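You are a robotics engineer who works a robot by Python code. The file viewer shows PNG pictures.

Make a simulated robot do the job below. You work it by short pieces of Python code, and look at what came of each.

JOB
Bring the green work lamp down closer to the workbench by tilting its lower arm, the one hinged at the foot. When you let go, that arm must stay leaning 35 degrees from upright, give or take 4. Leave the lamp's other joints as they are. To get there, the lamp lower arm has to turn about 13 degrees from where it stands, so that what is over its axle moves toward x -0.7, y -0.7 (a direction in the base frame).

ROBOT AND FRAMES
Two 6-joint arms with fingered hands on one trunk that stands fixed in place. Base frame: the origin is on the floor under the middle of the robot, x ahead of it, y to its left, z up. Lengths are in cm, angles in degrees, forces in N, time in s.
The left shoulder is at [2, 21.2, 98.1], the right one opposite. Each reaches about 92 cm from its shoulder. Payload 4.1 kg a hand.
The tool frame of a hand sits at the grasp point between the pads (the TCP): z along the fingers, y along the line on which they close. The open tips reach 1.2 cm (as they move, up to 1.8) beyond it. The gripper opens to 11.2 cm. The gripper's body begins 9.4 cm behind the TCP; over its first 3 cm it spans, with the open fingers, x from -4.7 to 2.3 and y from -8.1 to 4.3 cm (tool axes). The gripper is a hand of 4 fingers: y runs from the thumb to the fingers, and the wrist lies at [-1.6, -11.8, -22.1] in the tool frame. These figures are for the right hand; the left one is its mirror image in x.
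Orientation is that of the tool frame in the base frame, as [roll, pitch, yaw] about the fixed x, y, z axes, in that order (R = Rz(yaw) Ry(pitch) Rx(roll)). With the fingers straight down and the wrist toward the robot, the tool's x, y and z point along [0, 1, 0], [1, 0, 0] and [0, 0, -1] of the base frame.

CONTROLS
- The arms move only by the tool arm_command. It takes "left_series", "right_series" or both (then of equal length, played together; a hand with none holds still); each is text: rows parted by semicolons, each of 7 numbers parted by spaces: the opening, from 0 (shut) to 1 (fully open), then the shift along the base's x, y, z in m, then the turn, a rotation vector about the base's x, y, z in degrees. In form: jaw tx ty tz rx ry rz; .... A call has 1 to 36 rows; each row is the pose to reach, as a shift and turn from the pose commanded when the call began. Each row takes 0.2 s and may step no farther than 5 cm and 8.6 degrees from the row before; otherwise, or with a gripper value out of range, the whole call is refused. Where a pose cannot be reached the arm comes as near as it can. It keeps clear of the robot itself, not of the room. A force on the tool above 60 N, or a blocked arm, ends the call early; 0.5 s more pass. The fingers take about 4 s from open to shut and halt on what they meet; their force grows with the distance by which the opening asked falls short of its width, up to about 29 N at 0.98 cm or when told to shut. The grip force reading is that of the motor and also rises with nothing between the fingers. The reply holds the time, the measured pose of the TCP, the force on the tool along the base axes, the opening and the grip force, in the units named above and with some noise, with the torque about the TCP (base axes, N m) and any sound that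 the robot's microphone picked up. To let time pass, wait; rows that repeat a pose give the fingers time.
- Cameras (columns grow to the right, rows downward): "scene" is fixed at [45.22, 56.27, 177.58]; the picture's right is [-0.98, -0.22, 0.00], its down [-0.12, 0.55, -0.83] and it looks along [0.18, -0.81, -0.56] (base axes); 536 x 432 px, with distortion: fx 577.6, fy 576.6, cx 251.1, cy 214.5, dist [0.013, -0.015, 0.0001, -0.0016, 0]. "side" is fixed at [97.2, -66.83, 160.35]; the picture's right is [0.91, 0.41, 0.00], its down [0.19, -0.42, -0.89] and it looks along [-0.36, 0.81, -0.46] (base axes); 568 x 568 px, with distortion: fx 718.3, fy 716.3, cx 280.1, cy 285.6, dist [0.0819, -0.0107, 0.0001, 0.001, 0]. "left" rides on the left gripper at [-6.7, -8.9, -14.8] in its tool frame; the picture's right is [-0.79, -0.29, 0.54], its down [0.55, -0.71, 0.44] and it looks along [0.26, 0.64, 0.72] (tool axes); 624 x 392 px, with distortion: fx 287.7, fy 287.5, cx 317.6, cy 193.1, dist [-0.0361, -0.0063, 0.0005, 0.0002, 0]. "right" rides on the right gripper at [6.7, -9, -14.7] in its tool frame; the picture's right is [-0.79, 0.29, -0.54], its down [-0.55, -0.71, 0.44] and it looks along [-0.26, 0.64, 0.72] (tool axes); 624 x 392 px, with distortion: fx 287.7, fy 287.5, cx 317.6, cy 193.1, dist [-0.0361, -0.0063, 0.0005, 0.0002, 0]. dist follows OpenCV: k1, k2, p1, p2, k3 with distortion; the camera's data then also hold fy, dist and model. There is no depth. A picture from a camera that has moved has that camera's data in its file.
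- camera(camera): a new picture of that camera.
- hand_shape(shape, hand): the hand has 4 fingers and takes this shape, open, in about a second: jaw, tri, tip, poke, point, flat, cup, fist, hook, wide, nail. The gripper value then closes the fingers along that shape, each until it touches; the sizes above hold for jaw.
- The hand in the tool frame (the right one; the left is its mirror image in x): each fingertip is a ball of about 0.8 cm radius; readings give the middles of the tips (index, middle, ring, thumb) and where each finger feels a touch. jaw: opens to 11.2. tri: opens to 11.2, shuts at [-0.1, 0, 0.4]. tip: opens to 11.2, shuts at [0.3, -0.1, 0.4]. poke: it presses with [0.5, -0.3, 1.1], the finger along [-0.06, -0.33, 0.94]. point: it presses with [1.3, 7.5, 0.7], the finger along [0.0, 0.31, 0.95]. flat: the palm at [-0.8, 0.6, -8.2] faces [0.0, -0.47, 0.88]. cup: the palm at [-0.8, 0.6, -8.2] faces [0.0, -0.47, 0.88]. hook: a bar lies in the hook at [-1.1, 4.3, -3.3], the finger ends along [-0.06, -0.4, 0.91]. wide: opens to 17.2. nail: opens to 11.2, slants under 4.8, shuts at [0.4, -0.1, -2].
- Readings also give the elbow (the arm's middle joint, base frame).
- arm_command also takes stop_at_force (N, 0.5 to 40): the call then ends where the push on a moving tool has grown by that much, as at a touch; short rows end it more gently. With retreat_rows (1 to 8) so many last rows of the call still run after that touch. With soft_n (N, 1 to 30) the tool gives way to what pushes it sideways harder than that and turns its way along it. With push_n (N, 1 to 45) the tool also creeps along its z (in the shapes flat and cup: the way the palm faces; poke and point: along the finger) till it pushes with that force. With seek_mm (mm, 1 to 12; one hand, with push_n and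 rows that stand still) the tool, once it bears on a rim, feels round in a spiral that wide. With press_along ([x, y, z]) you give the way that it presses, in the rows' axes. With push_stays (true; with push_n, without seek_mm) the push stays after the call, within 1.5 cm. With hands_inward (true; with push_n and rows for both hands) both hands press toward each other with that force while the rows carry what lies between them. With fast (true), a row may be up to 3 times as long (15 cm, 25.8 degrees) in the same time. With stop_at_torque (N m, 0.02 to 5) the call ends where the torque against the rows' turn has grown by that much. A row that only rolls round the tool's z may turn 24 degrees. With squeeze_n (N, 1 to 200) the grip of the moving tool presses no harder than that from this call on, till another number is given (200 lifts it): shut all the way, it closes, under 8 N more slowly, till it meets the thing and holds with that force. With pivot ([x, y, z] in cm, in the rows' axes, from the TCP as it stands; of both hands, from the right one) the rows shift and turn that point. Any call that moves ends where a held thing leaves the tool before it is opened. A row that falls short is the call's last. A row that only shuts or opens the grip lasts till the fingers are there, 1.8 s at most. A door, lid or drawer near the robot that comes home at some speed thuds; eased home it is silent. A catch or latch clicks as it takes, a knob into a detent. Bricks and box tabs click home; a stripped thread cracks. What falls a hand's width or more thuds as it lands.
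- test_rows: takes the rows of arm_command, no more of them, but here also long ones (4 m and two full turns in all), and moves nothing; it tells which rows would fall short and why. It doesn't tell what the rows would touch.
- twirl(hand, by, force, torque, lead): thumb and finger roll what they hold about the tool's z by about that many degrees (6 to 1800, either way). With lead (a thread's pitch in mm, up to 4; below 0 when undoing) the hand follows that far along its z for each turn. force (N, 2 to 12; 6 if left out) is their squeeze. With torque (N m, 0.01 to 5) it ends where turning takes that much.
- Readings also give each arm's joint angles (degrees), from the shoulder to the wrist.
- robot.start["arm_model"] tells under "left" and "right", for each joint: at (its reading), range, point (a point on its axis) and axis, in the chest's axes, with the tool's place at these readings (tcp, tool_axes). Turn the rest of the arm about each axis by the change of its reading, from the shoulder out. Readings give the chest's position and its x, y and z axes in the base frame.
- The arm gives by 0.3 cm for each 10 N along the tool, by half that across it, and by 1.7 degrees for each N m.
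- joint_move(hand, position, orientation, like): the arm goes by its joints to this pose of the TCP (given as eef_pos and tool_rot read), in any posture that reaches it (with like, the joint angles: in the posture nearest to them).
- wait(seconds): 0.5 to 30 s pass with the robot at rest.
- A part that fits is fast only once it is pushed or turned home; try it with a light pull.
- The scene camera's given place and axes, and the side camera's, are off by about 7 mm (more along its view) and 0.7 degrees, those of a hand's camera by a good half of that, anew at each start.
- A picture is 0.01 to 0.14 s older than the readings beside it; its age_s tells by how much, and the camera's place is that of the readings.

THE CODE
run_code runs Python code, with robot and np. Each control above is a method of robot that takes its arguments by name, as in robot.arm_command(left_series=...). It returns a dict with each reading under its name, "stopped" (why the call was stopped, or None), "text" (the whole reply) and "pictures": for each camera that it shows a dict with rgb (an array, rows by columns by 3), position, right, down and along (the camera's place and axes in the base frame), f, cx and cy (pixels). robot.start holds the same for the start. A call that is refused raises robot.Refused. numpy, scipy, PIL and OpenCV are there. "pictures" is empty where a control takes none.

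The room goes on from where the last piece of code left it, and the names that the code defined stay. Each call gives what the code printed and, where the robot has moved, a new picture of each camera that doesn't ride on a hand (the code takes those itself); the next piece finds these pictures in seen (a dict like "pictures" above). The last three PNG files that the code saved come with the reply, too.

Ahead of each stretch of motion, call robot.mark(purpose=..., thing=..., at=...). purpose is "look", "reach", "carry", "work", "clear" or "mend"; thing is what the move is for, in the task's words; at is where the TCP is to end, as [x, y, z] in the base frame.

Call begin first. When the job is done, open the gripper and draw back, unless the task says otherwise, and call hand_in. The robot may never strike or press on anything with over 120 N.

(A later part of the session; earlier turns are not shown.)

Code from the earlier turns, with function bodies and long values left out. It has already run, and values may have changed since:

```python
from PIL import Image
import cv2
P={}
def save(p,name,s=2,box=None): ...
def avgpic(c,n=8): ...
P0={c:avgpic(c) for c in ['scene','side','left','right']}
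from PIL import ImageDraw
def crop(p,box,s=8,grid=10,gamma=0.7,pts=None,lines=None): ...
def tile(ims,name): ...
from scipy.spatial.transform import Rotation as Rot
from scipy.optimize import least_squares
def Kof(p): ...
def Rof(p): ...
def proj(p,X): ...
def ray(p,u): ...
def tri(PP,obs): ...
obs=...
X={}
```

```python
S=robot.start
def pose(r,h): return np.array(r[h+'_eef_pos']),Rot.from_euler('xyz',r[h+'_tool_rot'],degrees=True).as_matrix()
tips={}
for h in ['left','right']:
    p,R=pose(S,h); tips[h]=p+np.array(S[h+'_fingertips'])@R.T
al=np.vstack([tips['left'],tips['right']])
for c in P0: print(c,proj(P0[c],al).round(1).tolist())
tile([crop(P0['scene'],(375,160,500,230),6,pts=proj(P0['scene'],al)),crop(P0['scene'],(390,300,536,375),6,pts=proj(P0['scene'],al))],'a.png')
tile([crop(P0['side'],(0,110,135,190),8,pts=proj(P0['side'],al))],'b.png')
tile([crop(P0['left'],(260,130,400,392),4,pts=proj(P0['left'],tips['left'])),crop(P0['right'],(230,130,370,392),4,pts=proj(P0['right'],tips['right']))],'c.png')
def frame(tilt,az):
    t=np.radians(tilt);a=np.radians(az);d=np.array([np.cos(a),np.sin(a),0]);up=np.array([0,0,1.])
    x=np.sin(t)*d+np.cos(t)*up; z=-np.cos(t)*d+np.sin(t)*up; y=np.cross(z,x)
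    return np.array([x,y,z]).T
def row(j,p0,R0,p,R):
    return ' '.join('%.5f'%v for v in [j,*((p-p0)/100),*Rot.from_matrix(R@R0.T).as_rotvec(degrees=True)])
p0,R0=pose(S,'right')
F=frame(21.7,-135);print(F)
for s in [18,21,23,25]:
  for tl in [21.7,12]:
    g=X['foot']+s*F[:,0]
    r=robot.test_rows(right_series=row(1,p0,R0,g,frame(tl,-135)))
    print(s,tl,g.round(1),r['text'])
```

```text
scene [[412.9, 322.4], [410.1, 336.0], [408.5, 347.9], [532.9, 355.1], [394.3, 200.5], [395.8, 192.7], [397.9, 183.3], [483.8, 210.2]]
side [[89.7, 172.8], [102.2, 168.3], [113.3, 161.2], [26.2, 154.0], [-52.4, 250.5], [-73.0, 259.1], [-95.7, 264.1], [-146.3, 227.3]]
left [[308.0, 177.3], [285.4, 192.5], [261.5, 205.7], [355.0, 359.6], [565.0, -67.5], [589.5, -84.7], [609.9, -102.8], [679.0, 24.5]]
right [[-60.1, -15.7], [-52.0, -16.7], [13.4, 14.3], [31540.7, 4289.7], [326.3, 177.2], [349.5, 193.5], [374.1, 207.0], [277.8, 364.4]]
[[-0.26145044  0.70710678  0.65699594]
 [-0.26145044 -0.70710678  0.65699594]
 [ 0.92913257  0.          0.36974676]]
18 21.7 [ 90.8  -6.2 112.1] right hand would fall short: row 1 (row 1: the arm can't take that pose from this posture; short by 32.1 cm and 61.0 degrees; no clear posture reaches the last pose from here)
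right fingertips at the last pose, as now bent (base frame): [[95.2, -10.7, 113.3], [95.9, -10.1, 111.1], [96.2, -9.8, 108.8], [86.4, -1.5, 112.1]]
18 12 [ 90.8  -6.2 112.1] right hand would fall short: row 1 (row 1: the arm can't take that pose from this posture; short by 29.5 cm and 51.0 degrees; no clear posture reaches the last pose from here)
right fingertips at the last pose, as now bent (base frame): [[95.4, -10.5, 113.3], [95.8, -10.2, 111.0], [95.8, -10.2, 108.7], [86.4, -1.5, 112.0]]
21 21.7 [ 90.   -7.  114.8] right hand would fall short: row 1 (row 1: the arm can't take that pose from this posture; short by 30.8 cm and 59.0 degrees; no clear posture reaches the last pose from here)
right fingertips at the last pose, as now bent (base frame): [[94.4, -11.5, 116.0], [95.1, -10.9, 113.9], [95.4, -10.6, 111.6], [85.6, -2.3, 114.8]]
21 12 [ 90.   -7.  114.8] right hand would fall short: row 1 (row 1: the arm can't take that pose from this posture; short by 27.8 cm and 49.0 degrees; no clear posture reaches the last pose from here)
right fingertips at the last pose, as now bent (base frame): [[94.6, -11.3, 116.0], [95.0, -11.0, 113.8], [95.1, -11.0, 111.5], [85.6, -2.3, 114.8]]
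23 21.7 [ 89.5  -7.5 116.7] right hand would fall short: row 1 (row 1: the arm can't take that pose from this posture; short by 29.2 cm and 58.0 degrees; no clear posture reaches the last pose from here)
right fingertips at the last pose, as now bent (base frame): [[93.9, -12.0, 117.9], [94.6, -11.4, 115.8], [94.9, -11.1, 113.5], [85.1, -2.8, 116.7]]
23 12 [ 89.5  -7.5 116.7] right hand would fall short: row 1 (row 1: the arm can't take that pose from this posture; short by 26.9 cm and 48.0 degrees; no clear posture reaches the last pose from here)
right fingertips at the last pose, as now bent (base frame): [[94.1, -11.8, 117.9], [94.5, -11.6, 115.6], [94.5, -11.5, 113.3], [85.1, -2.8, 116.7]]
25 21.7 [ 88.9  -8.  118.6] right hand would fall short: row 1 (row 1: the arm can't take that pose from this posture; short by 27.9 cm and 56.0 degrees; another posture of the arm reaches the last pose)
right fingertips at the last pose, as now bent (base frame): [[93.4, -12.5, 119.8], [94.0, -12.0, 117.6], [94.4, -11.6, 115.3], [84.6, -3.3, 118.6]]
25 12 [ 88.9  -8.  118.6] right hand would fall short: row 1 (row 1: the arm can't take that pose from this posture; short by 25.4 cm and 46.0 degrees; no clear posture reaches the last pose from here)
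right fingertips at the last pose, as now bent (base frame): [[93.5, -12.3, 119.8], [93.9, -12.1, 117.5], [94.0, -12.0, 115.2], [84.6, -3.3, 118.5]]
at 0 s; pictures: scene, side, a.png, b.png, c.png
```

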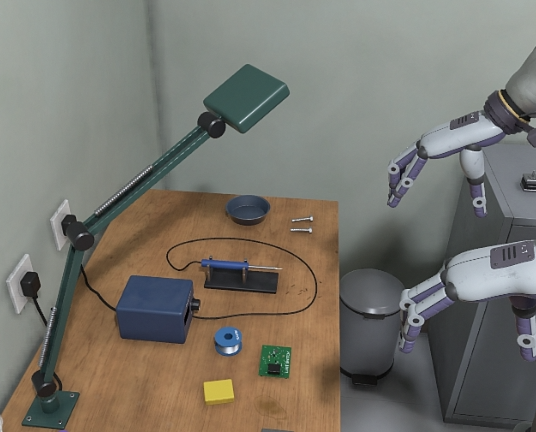

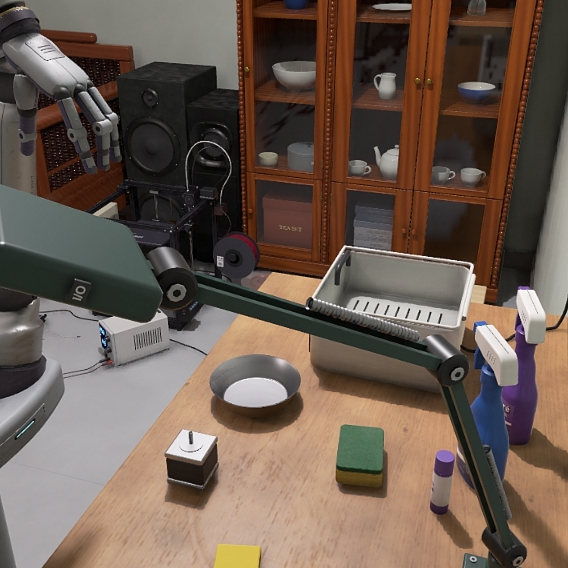

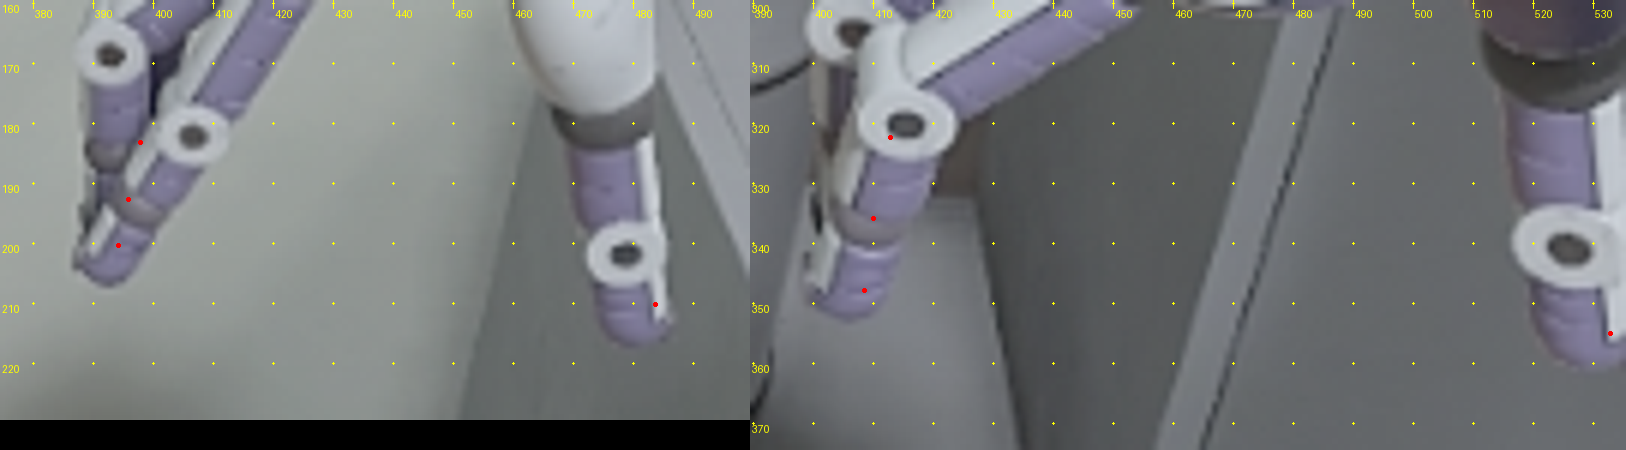

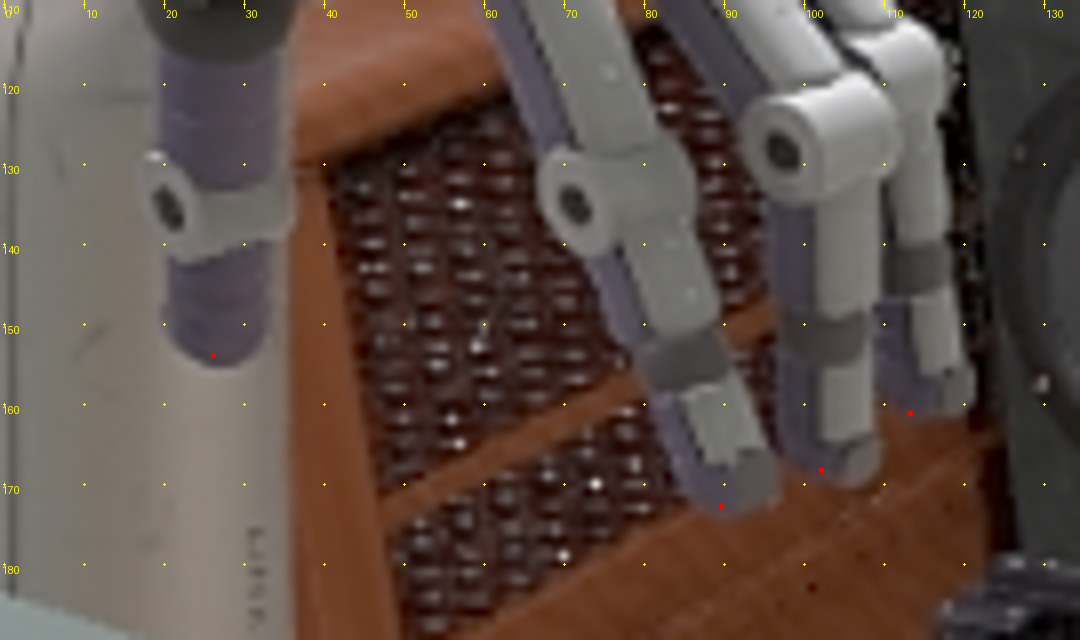

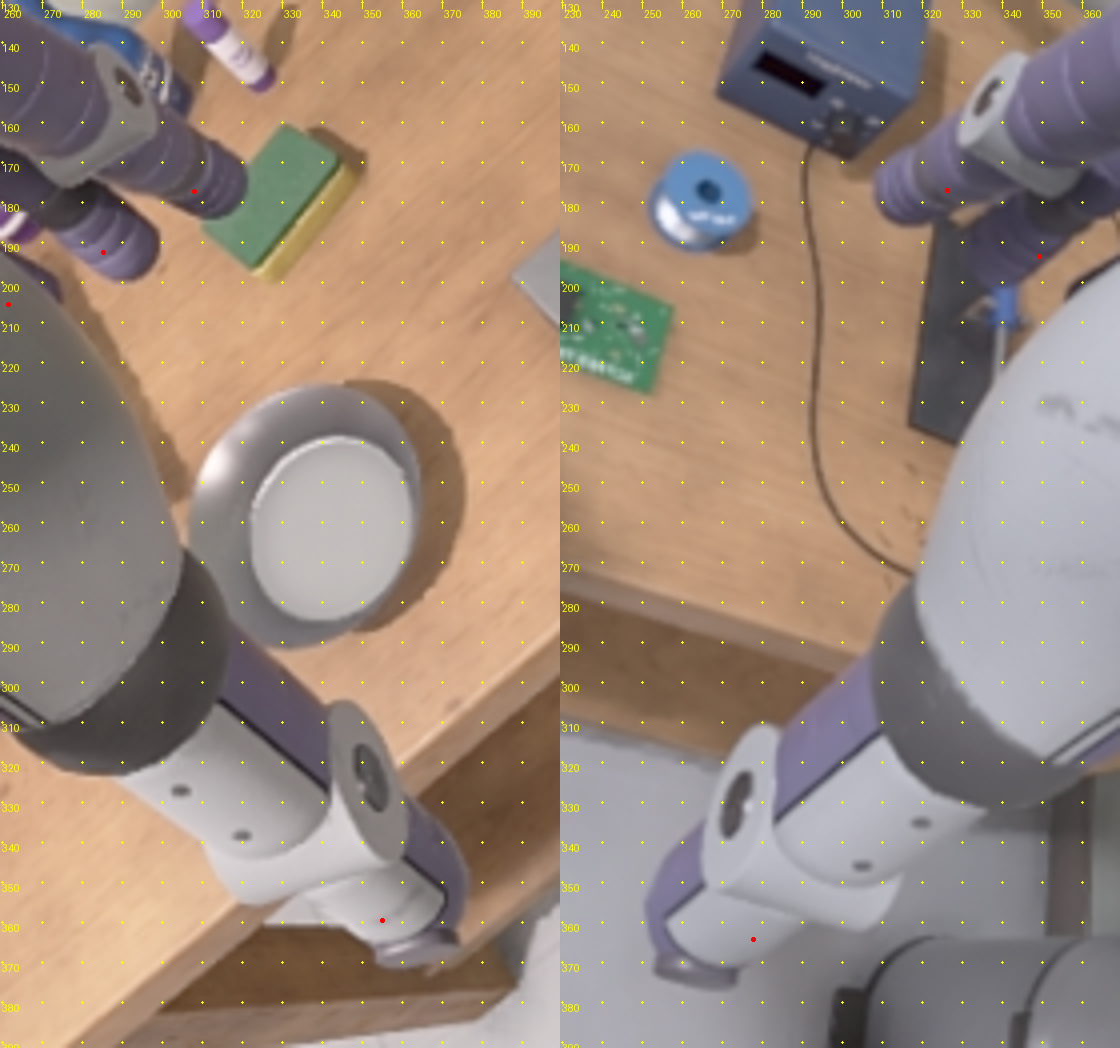

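```python
obs.update({
'head':dict(scene=(211.1,124.2),side=(170.3,277.5)),
'y1':dict(scene=(203.0,381.6),left=(414.3,127.2),right=(225.5,149.8)),
'y2':dict(scene=(230.7,378.5),left=(433.8,132.5),right=(224.3,169.8)),
'y3':dict(scene=(233.3,397),side=(217.5,543.3),left=(424,147),right=(203.8,166)),
'y4':dict(scene=(204.8,400.3),side=(260,545.8),left=(404.5,141.3),right=(206,145.8)),
'sp':dict(scene=(227.7,335.8),left=(457.5,95.6),right=(266.6,177.4)),
'p1':dict(scene=(261.8,344.3),left=(485.5,112),right=(258,206)),
'p2':dict(scene=(290.8,346.5),left=(509,123.5),right=(252.7,228)),
'p3':dict(scene=(288.2,377.3),left=(480,149.7),right=(217.7,215.5)),
'p4':dict(scene=(258,374.7),left=(458.5,137),right=(226.3,192.8)),
'ms':dict(side=(190.2,431),left=(401.3,192.3),right=(131.5,157)),
'm1':dict(side=(181.8,428.5),left=(403.3,214),right=(106.5,168.5)),
'm2':dict(side=(216.8,436),left=(387.3,198.3),right=(122.5,146.3)),
'm3':dict(side=(201.3,461),left=(406.5,180.8),right=(152.5,159.5),scene=(261.5,428)),
'm4':dict(side=(164.3,453),left=(424,196),right=(139,181.3)),
})
known=[('scene',tips['right'][0],(392.5,202),1.5),('scene',tips['right'][3],(481,211.3),1.5),('scene',tips['left'][2],(406,347),1.5),('scene',tips['left'][3],(529.5,353.5),1.5),
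('side',tips['left'][0],(90,168.3),1.5),('side',tips['left'][1],(102.7,164.3),1.5),('side',tips['left'][2],(115,156.5),1.5),('side',tips['left'][3],(26.5,149),1.5),
('left',tips['left'][0],(312,175),4),('left',tips['left'][1],(290,190),4),('right',tips['right'][0],(318,177),4),('right',tips['right'][1],(342,193),4)]
cams=['scene','side','left','right'];keys=list(obs)
def adj(p,v):
    q=dict(p);R=Rof(p);R2=Rot.from_rotvec(v[3:],degrees=True).as_matrix()@R
    q['position']=p['position']+R.T@v[:3];q['right'],q['down'],q['along']=R2;return q
def res(v):
    PP={c:adj(P0[c],v[6*i:6*i+6]) for i,c in enumerate(cams)};Xs=v[24:].reshape(-1,3);r=[]
    for i,c in enumerate(cams):
        s=1 if i<2 else .55
        r+=list(v[6*i:6*i+6]/(s*np.array([.4,.4,.7,.4,.4,.4])))
    for k,x in zip(keys,Xs):
        for c,u in obs[k].items(): r+=list((proj(PP[c],x)[0]-u)/.5)
    for c,x,u,s in known: r+=list((proj(PP[c],x)[0]-u)/s)
    D=dict(zip(keys,Xs))
    for grp in [['s1','s2','s3'],['y1','y2','y3','y4'],['p1','p2','p3','p4'],['m1','m2','m3','m4']]:
        z=np.array([D[k][2] for k in grp]);r+=list((z-z.mean())/.05)
    n=np.cross(D['head']-D['foot'],[0,0,1]);n/=np.linalg.norm(n);r.append(n@(D['elbow']-D['foot'])/.05)
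    return np.array(r)
v0=np.r_[np.zeros(24),np.ravel([tri(P0,obs[k])[0] for k in keys])]
sol=least_squares(res,v0);print(sol.cost*2,len(sol.fun)-len(v0));print(sol.x[:24].reshape(4,6).round(2))
CAL={c:sol.x[6*i:6*i+6] for i,c in enumerate(cams)};X=dict(zip(keys,sol.x[24:].reshape(-1,3)))
sd=np.sqrt(np.diag(np.linalg.inv(sol.jac.T@sol.jac)))[24:].reshape(-1,3)
for k,s in zip(keys,sd):print(k,X[k].round(2),s.round(2))
def ang(d): return np.round([np.linalg.norm(d),np.degrees(np.arctan2(np.hypot(*d[:2]),d[2])),np.degrees(np.arctan2(d[1],d[0]))],2)
print(ang(X['elbow']-X['foot']),ang(X['head']-X['elbow']))
PC={c:adj(P0[c],CAL[c]) for c in cams}
AM=S['arm_model'];chest=np.array([0,0,98.1])
def fk(h,q):
    m=AM[h];R=np.eye(3);t=np.zeros(3);pts=[]
    for i in range(7):
        pt=np.array(m['point'][i]);ax=np.array(m['axis'][i]);pts.append(R@pt+t+chest)
        if np.linalg.norm(ax)<.5:continue
        Ri=Rot.from_rotvec(ax/np.linalg.norm(ax)*np.radians(q[i]-m['at'][i])).as_matrix()
        t=R@(pt-Ri@pt)+t;R=R@Ri
    return R@np.array(m['tcp'])+t+chest,R@np.array(m['tool_axes']).T,np.array(pts)
idx=[0,1,3,4,5,6]
def ik(h,p,R,q0,lim=True):
    rg=np.array(AM[h]['range'])[idx]
    def f(x):
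        q=np.zeros(7);q[idx]=x;a,B,_=fk(h,q)
        return np.r_[a-p,Rot.from_matrix(B@R.T).as_rotvec(degrees=True)*.5]
    x0=np.array(q0,float)[idx]
    s=least_squares(f,np.clip(x0,rg[:,0]+.01,rg[:,1]-.01),bounds=(rg[:,0],rg[:,1]),max_nfev=60) if lim else least_squares(f,x0,max_nfev=60)
    q=np.zeros(7);q[idx]=s.x;return q,np.linalg.norm(s.fun)
def allik(h,p,R,n=25):
    rg=np.array(AM[h]['range']);out=[];rs=np.random.RandomState(0)
    for i in range(n):
        q,e=ik(h,p,R,rs.uniform(rg[:,0],rg[:,1]))
        if e<.05 and not any(abs(q-o).max()<2 for o in out):out.append(q)
    return out
for s in [21,25]:
  for back in [0,8]:
    g=X['foot']+s*F[:,0]-back*F[:,2]
    print(s,back,g.round(1))
    for q in allik('right',g,F):print('   ',q.round(1),fk('right',q)[2][3].round(1))
```

```text
54.509674500483925 106
[[-0.06  0.26 -0.86 -0.21 -0.01  0.34]
 [-0.01 -0.03  0.74  0.31  0.17  0.16]
 [-0.21  0.16 -0.19 -0.09  0.3  -0.16]
 [ 0.26 -0.07 -0.28  0.16 -0.11 -0.21]]
foot [95.49 -1.5  95.32] [0.3  0.18 0.25]
elbow [ 87.83  -9.45 123.24] [0.24 0.18 0.16]
head [ 70.59 -27.3  136.36] [0.19 0.23 0.13]
s1 [92.18  1.28 88.96] [0.29 0.18 0.27]
s2 [92.8  -4.53 88.95] [0.31 0.19 0.28]
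s3 [97.96  1.8  88.95] [0.33 0.19 0.28]
y1 [ 69.68 -12.41  89.65] [0.22 0.17 0.24]
y2 [ 64.67 -14.33  89.63] [0.2  0.17 0.24]
y3 [ 63.08 -10.27  89.64] [0.18 0.15 0.23]
y4 [68.07 -8.39 89.63] [0.2  0.16 0.23]
sp [ 67.66 -23.67  90.99] [0.23 0.21 0.3 ]
p1 [ 60.72 -24.8   88.97] [0.2  0.2  0.27]
p2 [ 54.91 -25.45  88.98] [0.18 0.2  0.27]
p3 [ 54.08 -17.63  88.98] [0.18 0.17 0.27]
p4 [ 59.9  -17.05  88.97] [0.19 0.18 0.27]
ms [53.22  0.28 96.02] [0.15 0.14 0.21]
m1 [50.33  2.67 93.73] [0.15 0.14 0.21]
m2 [55.65  3.21 93.72] [0.16 0.14 0.21]
m3 [56.16 -2.08 93.69] [0.16 0.14 0.2 ]
m4 [50.82 -2.65 93.7 ] [0.15 0.14 0.21]
[  30.02   21.57 -133.95] [  28.07   62.14 -134.  ]
21 0 [ 90.   -7.  114.8]
21 8 [ 84.7 -12.2 111.9]
    [  1.5  61.9   0.   55.9 161.6  43.8 -80.4] [ 36.5 -26.9 111.3]
    [-10.1  61.3   0.   61.4  -1.9 -46.8  84.6] [ 35.9 -20.5 113.9]
25 0 [ 89.   -8.  118.5]
    [-14.8  75.3   0.   16.3  11.3 -16.   71.3] [ 37.7 -14.4 106.9]
25 8 [ 83.7 -13.3 115.6]
    [  1.2  56.8   0.   59.  161.2  41.8 -79.8] [ 35.1 -27.8 114.2]
    [-10.6  56.3   0.   64.3  -1.4 -44.7  84.1] [ 34.4 -21.6 116.7]
at 0 s; pictures: none, as the robot has not moved
```

```python
AZ=-134.;T0=21.6;foot=X['foot'].copy()
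def armlines(tilt,w=.7,b=1.5,t=.7,az=AZ,f=None):
    f=foot if f is None else f
    Fm=frame(tilt,az);L=[]
    for y in [b,-b]:
        for z in [w,-w]:
            L.append([f+Fm@[s,y,z] for s in np.linspace(2,28,8)])
    for s in [0,30]:
        for y in [2.3,-2.3]:
            L.append([f+Fm@[s+1.7*np.cos(a),y,1.7*np.sin(a)] for a in np.linspace(0,2*np.pi,25)])
    return L
L=armlines(T0)
tile([crop(PC['scene'],(25,215,105,400),6,lines=[proj(PC['scene'],l) for l in L]),crop(PC['side'],(410,325,535,568),5,lines=[proj(PC['side'],l) for l in L])],'a.png')
# head box
hd=dict(scene=(245.5,92));
F=frame(T0,AZ)
q0=np.array(S['right_joint angles'])
def onplane(p,u,off=0):
    n=F[:,1];d=ray(p,u);t=(n@(foot-p['position'])+off)/(n@d);return p['position']+t*d
print('head far top',onplane(PC['scene'],(266,72)).round(1),'near top',onplane(PC['scene'],(221,111)).round(1))
ht=onplane(PC['scene'],(268,77))
def segd(P,a,b):
    t=np.clip((P-a)@(b-a)/((b-a)@(b-a)),0,1);return np.linalg.norm(P-(a+t[:,None]*(b-a)),axis=1)
handpts=np.array([[1.2,6.4,.4,1],[-3.4,6.4,0,1],[0,-6.4,.2,1],[1,7.2,-4,1.2],[-4,7.2,-4,1.2],[-1,2,-9,4],[-1,-4,-13,4.5],[6.7,-9,-14.7,3.5],[-1.6,-11.8,-22.1,5]])
def clear(q):
    p,R,pts=fk('right',q);Pn=p+handpts[:,:3]@R.T;r=handpts[:,3]
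    arm=np.array([pts[3]+(pts[5]-pts[3])*t for t in np.linspace(0,1,6)]);Pn=np.vstack([Pn,arm]);r=np.r_[r,[6]*6]
    return (segd(Pn,X['head'],ht)-r-6).min().round(1),(segd(Pn,X['elbow'],X['head'])-r-2).min().round(1),(Pn[:,2]-r).min().round(1)
for back in [7,12]:
    g=foot+25.3*F[:,0]-back*F[:,2]
    q1,e=ik('right',g,F,[-10,56,0,64,0,-45,84]);print(g.round(1),q1.round(1),e)
    for t in np.linspace(0,1,11):
        q=q0+(q1-q0)*t;print(round(t,1),fk('right',q)[0].round(1),clear(q))
for s in [24.5,25,25.5,26]:
  for dz in [0,.3,.6]:
    g=foot+s*F[:,0]+dz*F[:,2]
    q,e=ik('right',g,F,[-14,75,0,20,10,-16,71]);print(s,dz,q.round(1),round(e,2),robot.test_rows(right_series=row(1,p0,R0,g,F))['text'].split(';')[-1].split(')')[0])
```

```text
head far top [ 63.  -35.1 143.2] near top [ 69.3 -28.7 138.2]
[ 84.5 -12.9 116.3] [-10.6  57.5   0.   60.4  -2.7 -41.7  85.3] 1.0135901537816066e-12
0.0 [ 33.4 -20.5 130.4] (np.float64(18.8), np.float64(27.3), np.float64(127.5))
0.1 [ 39.6 -14.2 129.9] (np.float64(17.1), np.float64(22.6), np.float64(128.2))
0.2 [ 45.6  -8.5 129.2] (np.float64(15.8), np.float64(19.8), np.float64(127.5))
0.3 [ 51.7  -3.7 128.5] (np.float64(14.9), np.float64(18.2), np.float64(126.6))
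0.4 [ 5.770e+01 -1.000e-01  1.277e+02] (np.float64(14.2), np.float64(16.0), np.float64(125.4))
0.5 [ 63.7   2.  126.8] (np.float64(13.1), np.float64(13.1), np.float64(124.0))
0.6 [ 69.4   2.3 125.7] (np.float64(12.2), np.float64(9.4), np.float64(122.5))
0.7 [ 74.6   1.  124.3] (np.float64(11.1), np.float64(5.3), np.float64(120.2))
0.8 [ 79.2  -2.2 122.3] (np.float64(10.8), np.float64(0.4), np.float64(114.0))
0.9 [ 82.6  -6.9 119.6] (np.float64(9.9), np.float64(-0.6), np.float64(107.5))
1.0 [ 84.5 -12.9 116.3] (np.float64(12.1), np.float64(6.7), np.float64(100.6))
[ 81.3 -16.2 114.4] [ -7.4  51.9   0.   75.1  -6.3 -50.9  88.1] 4.299258780648293e-14
0.0 [ 33.4 -20.5 130.4] (np.float64(18.8), np.float64(27.3), np.float64(127.5))
0.1 [ 39.6 -14.4 129.5] (np.float64(17.0), np.float64(22.6), np.float64(128.0))
0.2 [ 45.7  -9.  128.5] (np.float64(15.6), np.float64(19.7), np.float64(126.7))
0.3 [ 51.6  -4.5 127.4] (np.float64(14.7), np.float64(17.9), np.float64(125.4))
0.4 [ 57.4  -1.3 126.2] (np.float64(13.7), np.float64(15.7), np.float64(123.9))
0.5 [ 63.    0.4 125. ] (np.float64(12.4), np.float64(12.8), np.float64(122.2))
0.6 [ 68.3   0.4 123.7] (np.float64(11.6), np.float64(9.5), np.float64(120.5))
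0.7 [ 73.1  -1.3 122.1] (np.float64(11.0), np.float64(5.3), np.float64(118.2))
0.8 [ 77.1  -4.9 120.1] (np.float64(10.4), np.float64(2.1), np.float64(112.0))
0.9 [ 80.  -10.  117.6] (np.float64(10.3), np.float64(3.1), np.float64(105.5))
1.0 [ 81.3 -16.2 114.4] (np.float64(13.5), np.float64(9.8), np.float64(98.7))
24.5 0 [-14.3  77.7   0.   12.1   7.8 -13.6  74.9] 0.13  no clear posture reaches the last pose from here
24.5 0.3 [-14.5  77.6   0.   12.    8.6 -13.4  74. ] 0.36  no clear posture reaches the last pose from here
24.5 0.6 [-14.6  77.6   0.   11.9   9.5 -13.2  73.1] 0.6  no clear posture reaches the last pose from here
25 0 [-14.4  77.2   0.   12.1   8.2 -13.1  74.4] 0.07  another posture of the arm reaches the last pose
25 0.3 [-14.5  77.2   0.   12.    9.1 -12.9  73.5] 0.31  no clear posture reaches the last pose from here
25 0.6 [-14.7  77.1   0.   11.9   9.9 -12.7  72.7] 0.54  no clear posture reaches the last pose from here
25.5 0 [-14.4  76.8   0.   12.1   8.7 -12.6  73.9] 0.01  another posture of the arm reaches the last pose
25.5 0.3 [-14.6  76.7   0.   12.    9.6 -12.5  73. ] 0.25  no clear posture reaches the last pose from here
25.5 0.6 [-14.7  76.6   0.   11.9  10.5 -12.3  72.1] 0.49  no clear posture reaches the last pose from here
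26 0 [-14.5  74.7   0.   16.    7.8 -14.5  74.8] 0.0  another posture of the arm reaches the last pose
26 0.3 [-14.6  76.2   0.   12.   10.1 -12.   72.5] 0.2  no clear posture reaches the last pose from here
26 0.6 [-14.8  76.2   0.   11.9  11.  -11.9  71.6] 0.44  no clear posture reaches the last pose from here
at 0 s; pictures: scene, side, a.png
```

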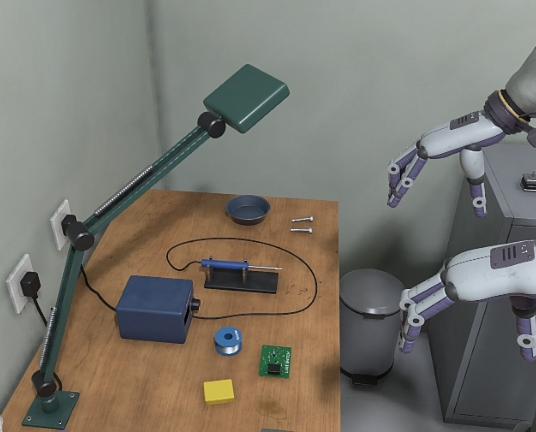

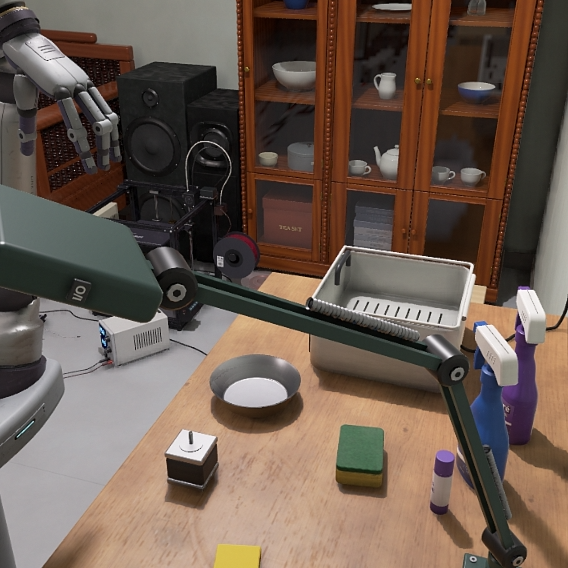

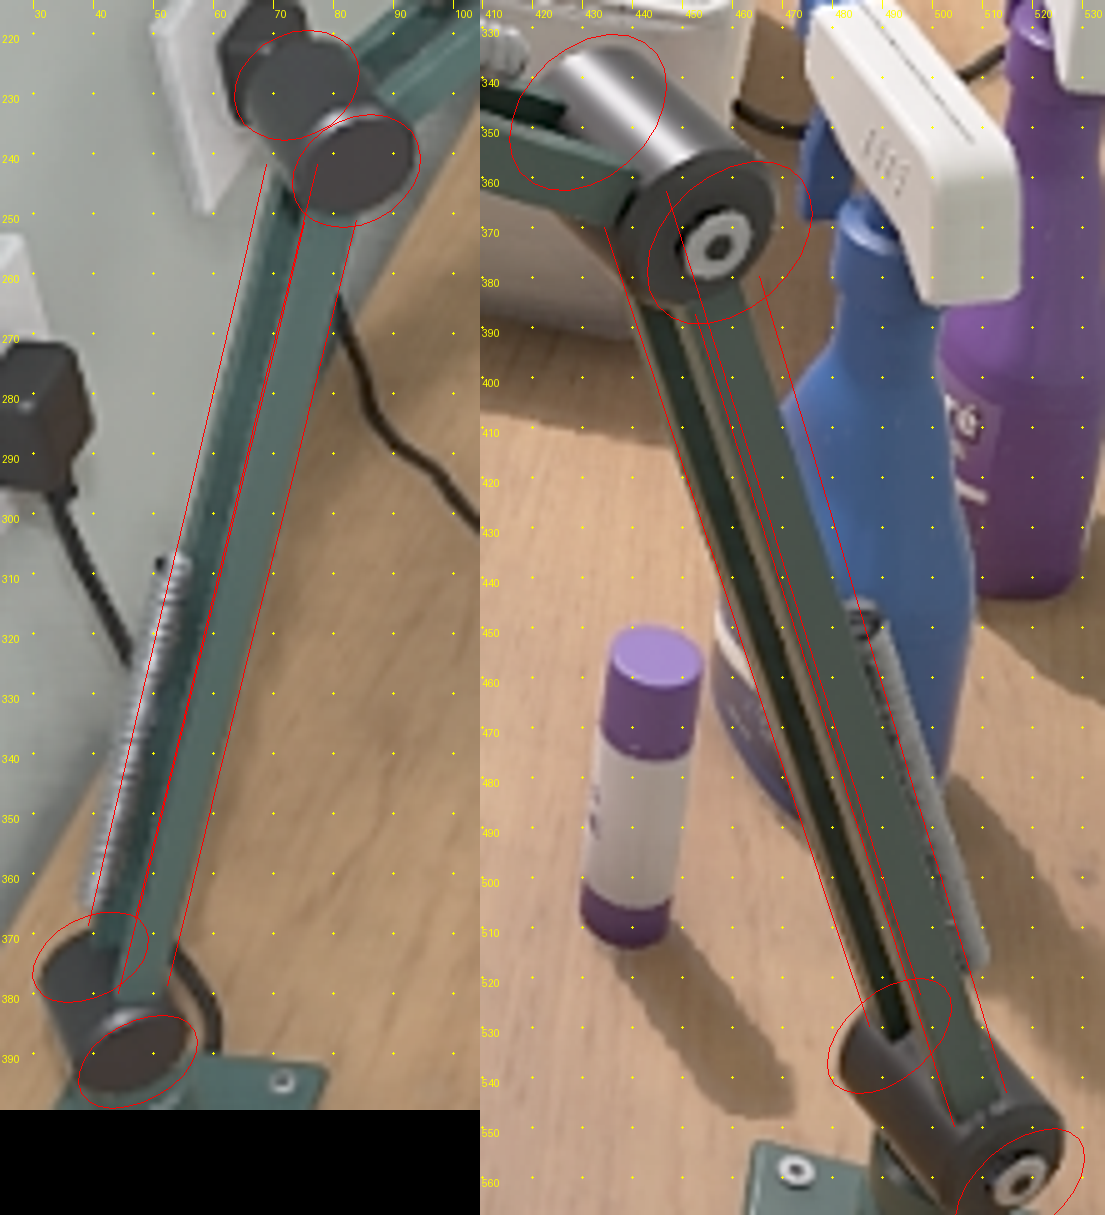

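```python
SG=26.0
G=foot+SG*F[:,0]-0.2*F[:,2]
PRE=foot+(SG-0.5)*F[:,0]-8*F[:,2]-2*F[:,1]
print(G,PRE)
q1,e=ik('right',PRE,F,[-10,56,0,64,0,-45,84]);print(q1.round(1),e)
def wristpath(N=26,c1=None):
    qs=[];q=q0.copy()
    c1=p0+np.array([15,0,-6.]);c2=PRE-np.array([14,6,1.])
    for i in range(1,N+1):
        u=i/N;t=.45*u+.55*(3*u*u-2*u**3)
        pt=(1-t)**3*p0+3*(1-t)**2*t*c1+3*(1-t)*t*t*c2+t**3*PRE
        w=q0[4:]+(q1[4:]-q0[4:])*t
        f=lambda x:fk('right',np.r_[x[0],x[1],0,x[2],w])[0]-pt
        x=least_squares(f,q[[0,1,3]]).x;q=np.r_[x[0],x[1],0,x[2],w];qs.append(q)
    return qs
qs=wristpath()
pp,Rp=p0,R0;rows=[]
for q in qs:
    p,R,pts=fk('right',q);print(q.round(1),p.round(1),round(np.linalg.norm(p-pp),1),round(np.degrees(Rot.from_matrix(R@Rp.T).magnitude()),1),[float(v) for v in clear(q)],pts[3].round(0),pts[5].round(0));pp,Rp=p,R
    rows.append(row(1,p0,R0,p,R))
print(robot.test_rows(right_series=';'.join(rows))['text'])
print(robot.test_rows(right_series=';'.join(rows+[row(1,p0,R0,PRE+(G-PRE)*t,F) for t in [.3,.6,.8,1]]))['text'])
```

```text
[ 88.71116632  -8.52212931 119.42187035] [ 82.36250638 -12.21724605 116.0856106 ]
[-11.6  54.1   0.   68.8  -1.2 -46.5  83.9] 4.874451524043449e-14
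[-51.9  -4.4   0.   82.7 -42.1  91.2  47.2] [ 34.3 -20.5 130. ] 1.0 2.1 [18.1, 26.6, 127.4] [  2. -33. 133.] [ 22. -22. 152.]
[-49.6  -4.6   0.   83.6 -41.1  87.8  48.1] [ 35.4 -20.5 129.6] 1.2 2.6 [17.4, 25.7, 127.4] [  2. -34. 133.] [ 23. -22. 151.]
[-46.8  -4.8   0.   84.7 -39.9  83.9  49.2] [ 36.7 -20.5 129. ] 1.4 3.0 [16.6, 24.4, 127.4] [  2. -34. 133.] [ 24. -23. 151.]
[-43.7  -4.7   0.   85.8 -38.6  79.3  50.4] [ 38.3 -20.5 128.4] 1.6 3.4 [15.7, 23.1, 127.0] [  2. -34. 133.] [ 25. -24. 150.]
[-40.4  -4.5   0.   87.1 -37.1  74.4  51.7] [ 40.  -20.4 127.7] 1.8 3.7 [14.9, 21.5, 126.2] [  3. -34. 133.] [ 26. -25. 148.]
[-37.   -4.1   0.   88.3 -35.5  69.   53.2] [ 41.8 -20.3 126.9] 2.0 4.0 [14.0, 19.9, 125.2] [  3. -33. 133.] [ 28. -25. 147.]
[-33.5  -3.3   0.   89.6 -33.8  63.2  54.7] [ 43.9 -20.2 126.1] 2.2 4.3 [12.7, 18.3, 124.2] [  3. -33. 133.] [ 29. -26. 146.]
[-30.   -2.3   0.   90.9 -31.9  57.1  56.3] [ 46.1 -20.  125.2] 2.4 4.6 [11.5, 16.6, 123.1] [  4. -33. 134.] [ 31. -27. 144.]
[-26.7  -1.    0.   92.1 -30.1  50.7  58. ] [ 48.4 -19.8 124.3] 2.5 4.8 [10.4, 15.0, 121.9] [  5. -33. 134.] [ 32. -28. 142.]
[-23.5   0.7   0.   93.1 -28.1  44.2  59.8] [ 50.7 -19.6 123.4] 2.6 5.0 [9.4, 13.6, 120.7] [  6. -32. 134.] [ 34. -28. 140.]
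[-20.7   2.7   0.   94.1 -26.1  37.5  61.6] [ 53.2 -19.3 122.4] 2.7 5.2 [8.5, 12.5, 119.5] [  7. -32. 134.] [ 36. -29. 138.]
[-18.1   5.    0.   94.8 -24.1  30.6  63.4] [ 55.7 -19.  121.5] 2.7 5.3 [7.7, 11.6, 118.3] [  9. -32. 133.] [ 38. -29. 136.]
[-15.9   7.6   0.   95.3 -22.   23.7  65.2] [ 58.3 -18.6 120.6] 2.7 5.4 [7.3, 10.9, 117.1] [ 10. -31. 133.] [ 39. -29. 133.]
[-14.1  10.5   0.   95.5 -20.   16.9  67. ] [ 60.8 -18.2 119.8] 2.7 5.5 [7.1, 10.4, 116.0] [ 12. -31. 133.] [ 41. -29. 131.]
[-12.6  13.7   0.   95.4 -18.   10.   68.9] [ 63.3 -17.8 119. ] 2.6 5.5 [6.9, 10.0, 115.0] [ 14. -31. 132.] [ 43. -29. 129.]
[-11.5  17.    0.   94.9 -16.    3.3  70.7] [ 65.7 -17.3 118.3] 2.6 5.5 [7.2, 9.9, 114.1] [ 16. -30. 132.] [ 45. -29. 126.]
[-10.7  20.6   0.   94.1 -14.   -3.3  72.4] [ 68.1 -16.8 117.7] 2.5 5.5 [7.7, 9.5, 113.3] [ 18. -30. 131.] [ 47. -28. 124.]
[-10.2  24.3   0.   92.9 -12.1  -9.6  74.1] [ 70.3 -16.2 117.2] 2.4 5.4 [8.4, 8.9, 112.7] [ 20. -29. 130.] [ 48. -27. 121.]
[-10.   28.    0.   91.2 -10.3 -15.7  75.7] [ 72.4 -15.6 116.8] 2.2 5.3 [8.2, 8.4, 112.0] [ 22. -29. 129.] [ 50. -27. 119.]
[ -9.9  31.9   0.   89.1  -8.6 -21.5  77.3] [ 74.4 -15.1 116.5] 2.1 5.2 [8.3, 7.9, 110.9] [ 24. -28. 127.] [ 51. -26. 117.]
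[-10.1  35.8   0.   86.6  -7.  -26.9  78.7] [ 76.2 -14.5 116.2] 1.9 5.1 [8.7, 7.5, 108.8] [ 26. -27. 126.] [ 53. -24. 115.]
[-10.3  39.6   0.   83.7  -5.5 -31.9  80. ] [ 77.8 -14.  116.1] 1.7 4.9 [9.3, 7.1, 106.8] [ 28. -26. 124.] [ 55. -23. 113.]
[-10.6  43.5   0.   80.3  -4.2 -36.4  81.2] [ 79.2 -13.5 116. ] 1.5 4.7 [10.1, 6.8, 105.0] [ 30. -25. 123.] [ 56. -22. 111.]
[-10.9  47.2   0.   76.6  -3.  -40.4  82.3] [ 80.5 -13.  116. ] 1.3 4.4 [11.1, 6.5, 103.3] [ 31. -24. 121.] [ 57. -21. 109.]
[-11.3  50.8   0.   72.7  -2.  -43.8  83.2] [ 81.5 -12.6 116. ] 1.1 4.1 [12.1, 6.3, 101.7] [ 33. -23. 120.] [ 59. -19. 108.]
[-11.6  54.1   0.   68.8  -1.2 -46.5  83.9] [ 82.4 -12.2 116.1] 0.9 3.7 [13.0, 6.1, 100.4] [ 34. -22. 118.] [ 60. -18. 106.]
every row is in reach
right fingertips at the last pose, as now bent (base frame): [[86.9, -16.6, 117.3], [87.5, -16.1, 115.2], [87.9, -15.7, 112.9], [77.9, -7.6, 116.1]]
every row is in reach
right fingertips at the last pose, as now bent (base frame): [[93.2, -12.9, 120.6], [93.9, -12.4, 118.5], [94.2, -12.0, 116.2], [84.3, -3.9, 119.4]]
at 0 s; pictures: scene, side
```

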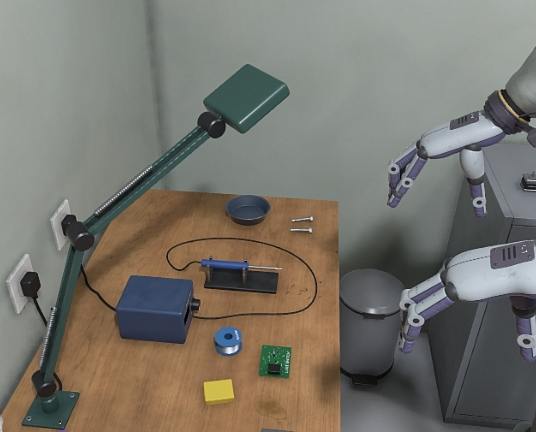

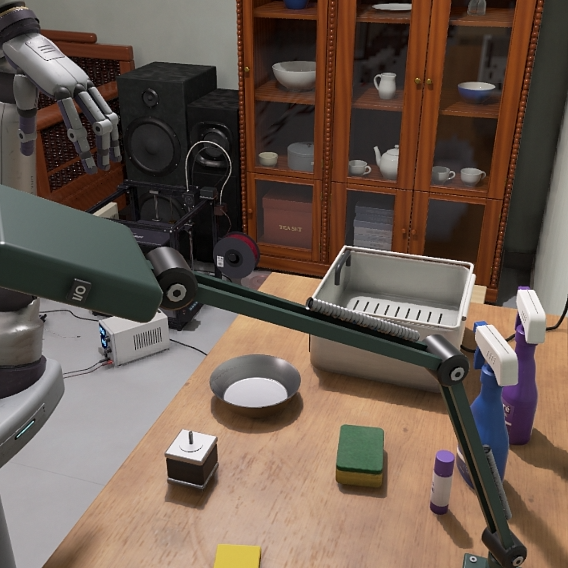

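```python
rows=[]
for i,q in enumerate(qs):
    p,R,_=fk('right',q);rows.append(row(1-0.3*(i+1)/len(qs),p0,R0,p,R))
robot.mark(purpose='reach',thing='lamp lower arm',at=G.round(1).tolist())
r=robot.arm_command(right_series=';'.join(rows));print(r['text'])
r1=r
P1={c:adj(avgpic(c,5),CAL[c]) for c in cams}
def armlines(tilt,w=.7,b=1.2,az=AZ,f=None,hl=1.75):
    f=foot if f is None else f
    Fm=frame(tilt,az);L=[]
    for y in [b,-b]:
        for z in [w,-w]:
            L.append([f+Fm@[s,y,z] for s in np.linspace(2,28,8)])
    for s in [0,30]:
        for y in [hl,-hl]:
            L.append([f+Fm@[s+1.7*np.cos(a),y,1.7*np.sin(a)] for a in np.linspace(0,2*np.pi,25)])
    return L
L=armlines(T0)
crop(P1['right'],(0,0,624,392),2,grid=50,lines=[proj(P1['right'],l) for l in L]).save('a.png')
```

```text
clock: 5.7
left_eef_pos: [31.25, 7.49, 130.39]
left_tool_rot: [180.0, 0.0, 84.1]
left_contact_force: [0.1, -0.6, -0.2]
left_torque: [0.01, 0.01, 0.0]
left_width: 11.16
left_grip_force: 0.1
left_shape: jaw
left_fingertips: [[-1.12, 6.29, 0.4], [1.13, 6.39, 0.4], [3.35, 6.4, 0.03], [0.02, -6.36, 0.2]]
left_joint angles: [-66.8, 4.2, 0.0, 79.7, -39.5, 92.5, 51.1]
left_elbow: [4.27, 28.62, 134.92]
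right_eef_pos: [82.45, -12.36, 115.98]
right_tool_rot: [0.9, -68.5, -134.6]
right_contact_force: [-0.5, 0.2, 0.6]
right_torque: [0.0, 0.01, 0.0]
right_width: 7.86
right_grip_force: 0.1
right_shape: jaw
right_fingertips: [[1.02, 4.65, 0.51], [-1.08, 4.72, 0.37], [-3.36, 4.74, 0.02], [-0.07, -4.63, 0.22]]
right_joint angles: [-11.4, 54.3, 0.0, 68.5, -1.9, -46.5, 84.2]
right_elbow: [33.82, -21.7, 118.02]
right joints allow a turn about the tool's z of: [40.0, -60.0]
chest position: [-0.0, -0.05, 98.08]
chest axes: [[1.0, 0.0, 0.0], [0.0, 1.0, 0.0], [0.0, 0.0, 1.0]]
at 6 s; pictures: scene, side, a.png
```

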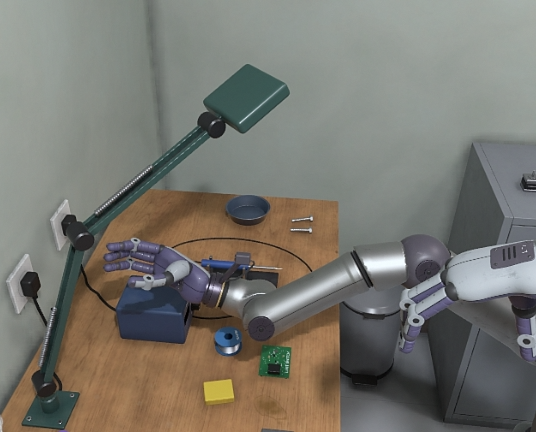

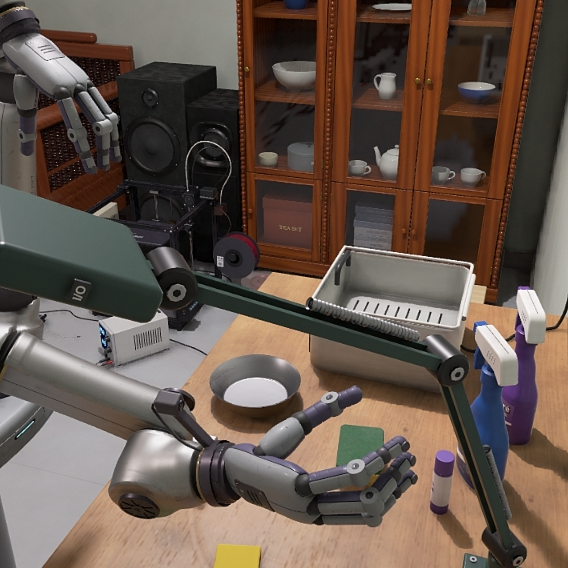

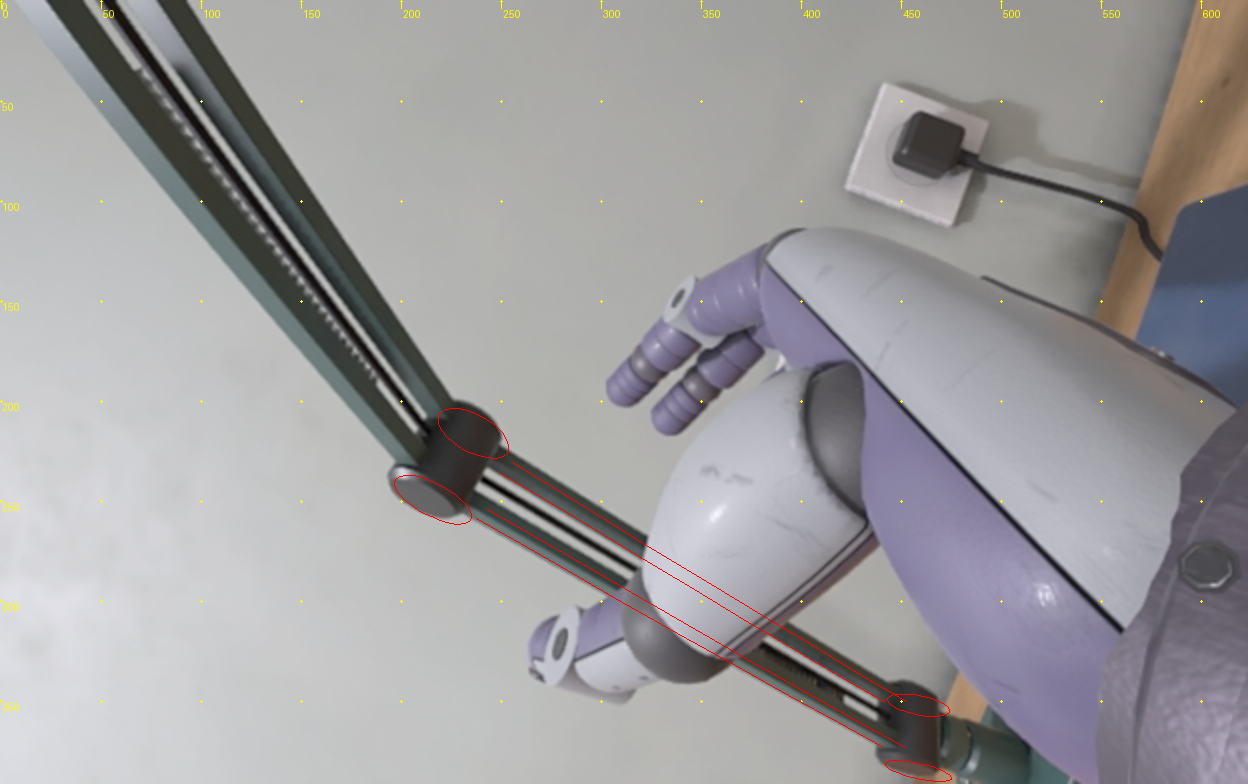

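```python
p1,R1=pose(r1,'right');t1=p1+np.array(r1['right_fingertips'])@R1.T
print(proj(P1['scene'],t1).round(1),proj(P1['side'],t1).round(1),proj(P1['right'],t1).round(1),proj(P1['right'],[X['elbow'],X['foot']]))
tile([crop(P1['scene'],(95,230,185,300),8,pts=proj(P1['scene'],t1)),crop(P1['side'],(320,375,430,505),7,pts=proj(P1['side'],t1))],'a.png')
tile([crop(P1['right'],(185,190,265,270),8),crop(P1['right'],(425,330,500,392),8)],'b.png')
crop(P1['right'],(255,160,365,360),5,pts=proj(P1['right'],t1)).save('c.png')
```

```text
[[111.2 245.4]
 [109.  255.5]
 [107.9 266.5]
 [133.4 280.2]] [[400.9 445.4]
 [405.9 461.5]
 [409.  479.3]
 [354.1 397.6]] [[317.6 193.8]
 [340.7 207.5]
 [366.1 221.3]
 [288.1 324.2]] [[226.35227679 232.41742219]
 [458.44585283 368.18512979]]
at 6 s; pictures: a.png, b.png, c.png
```

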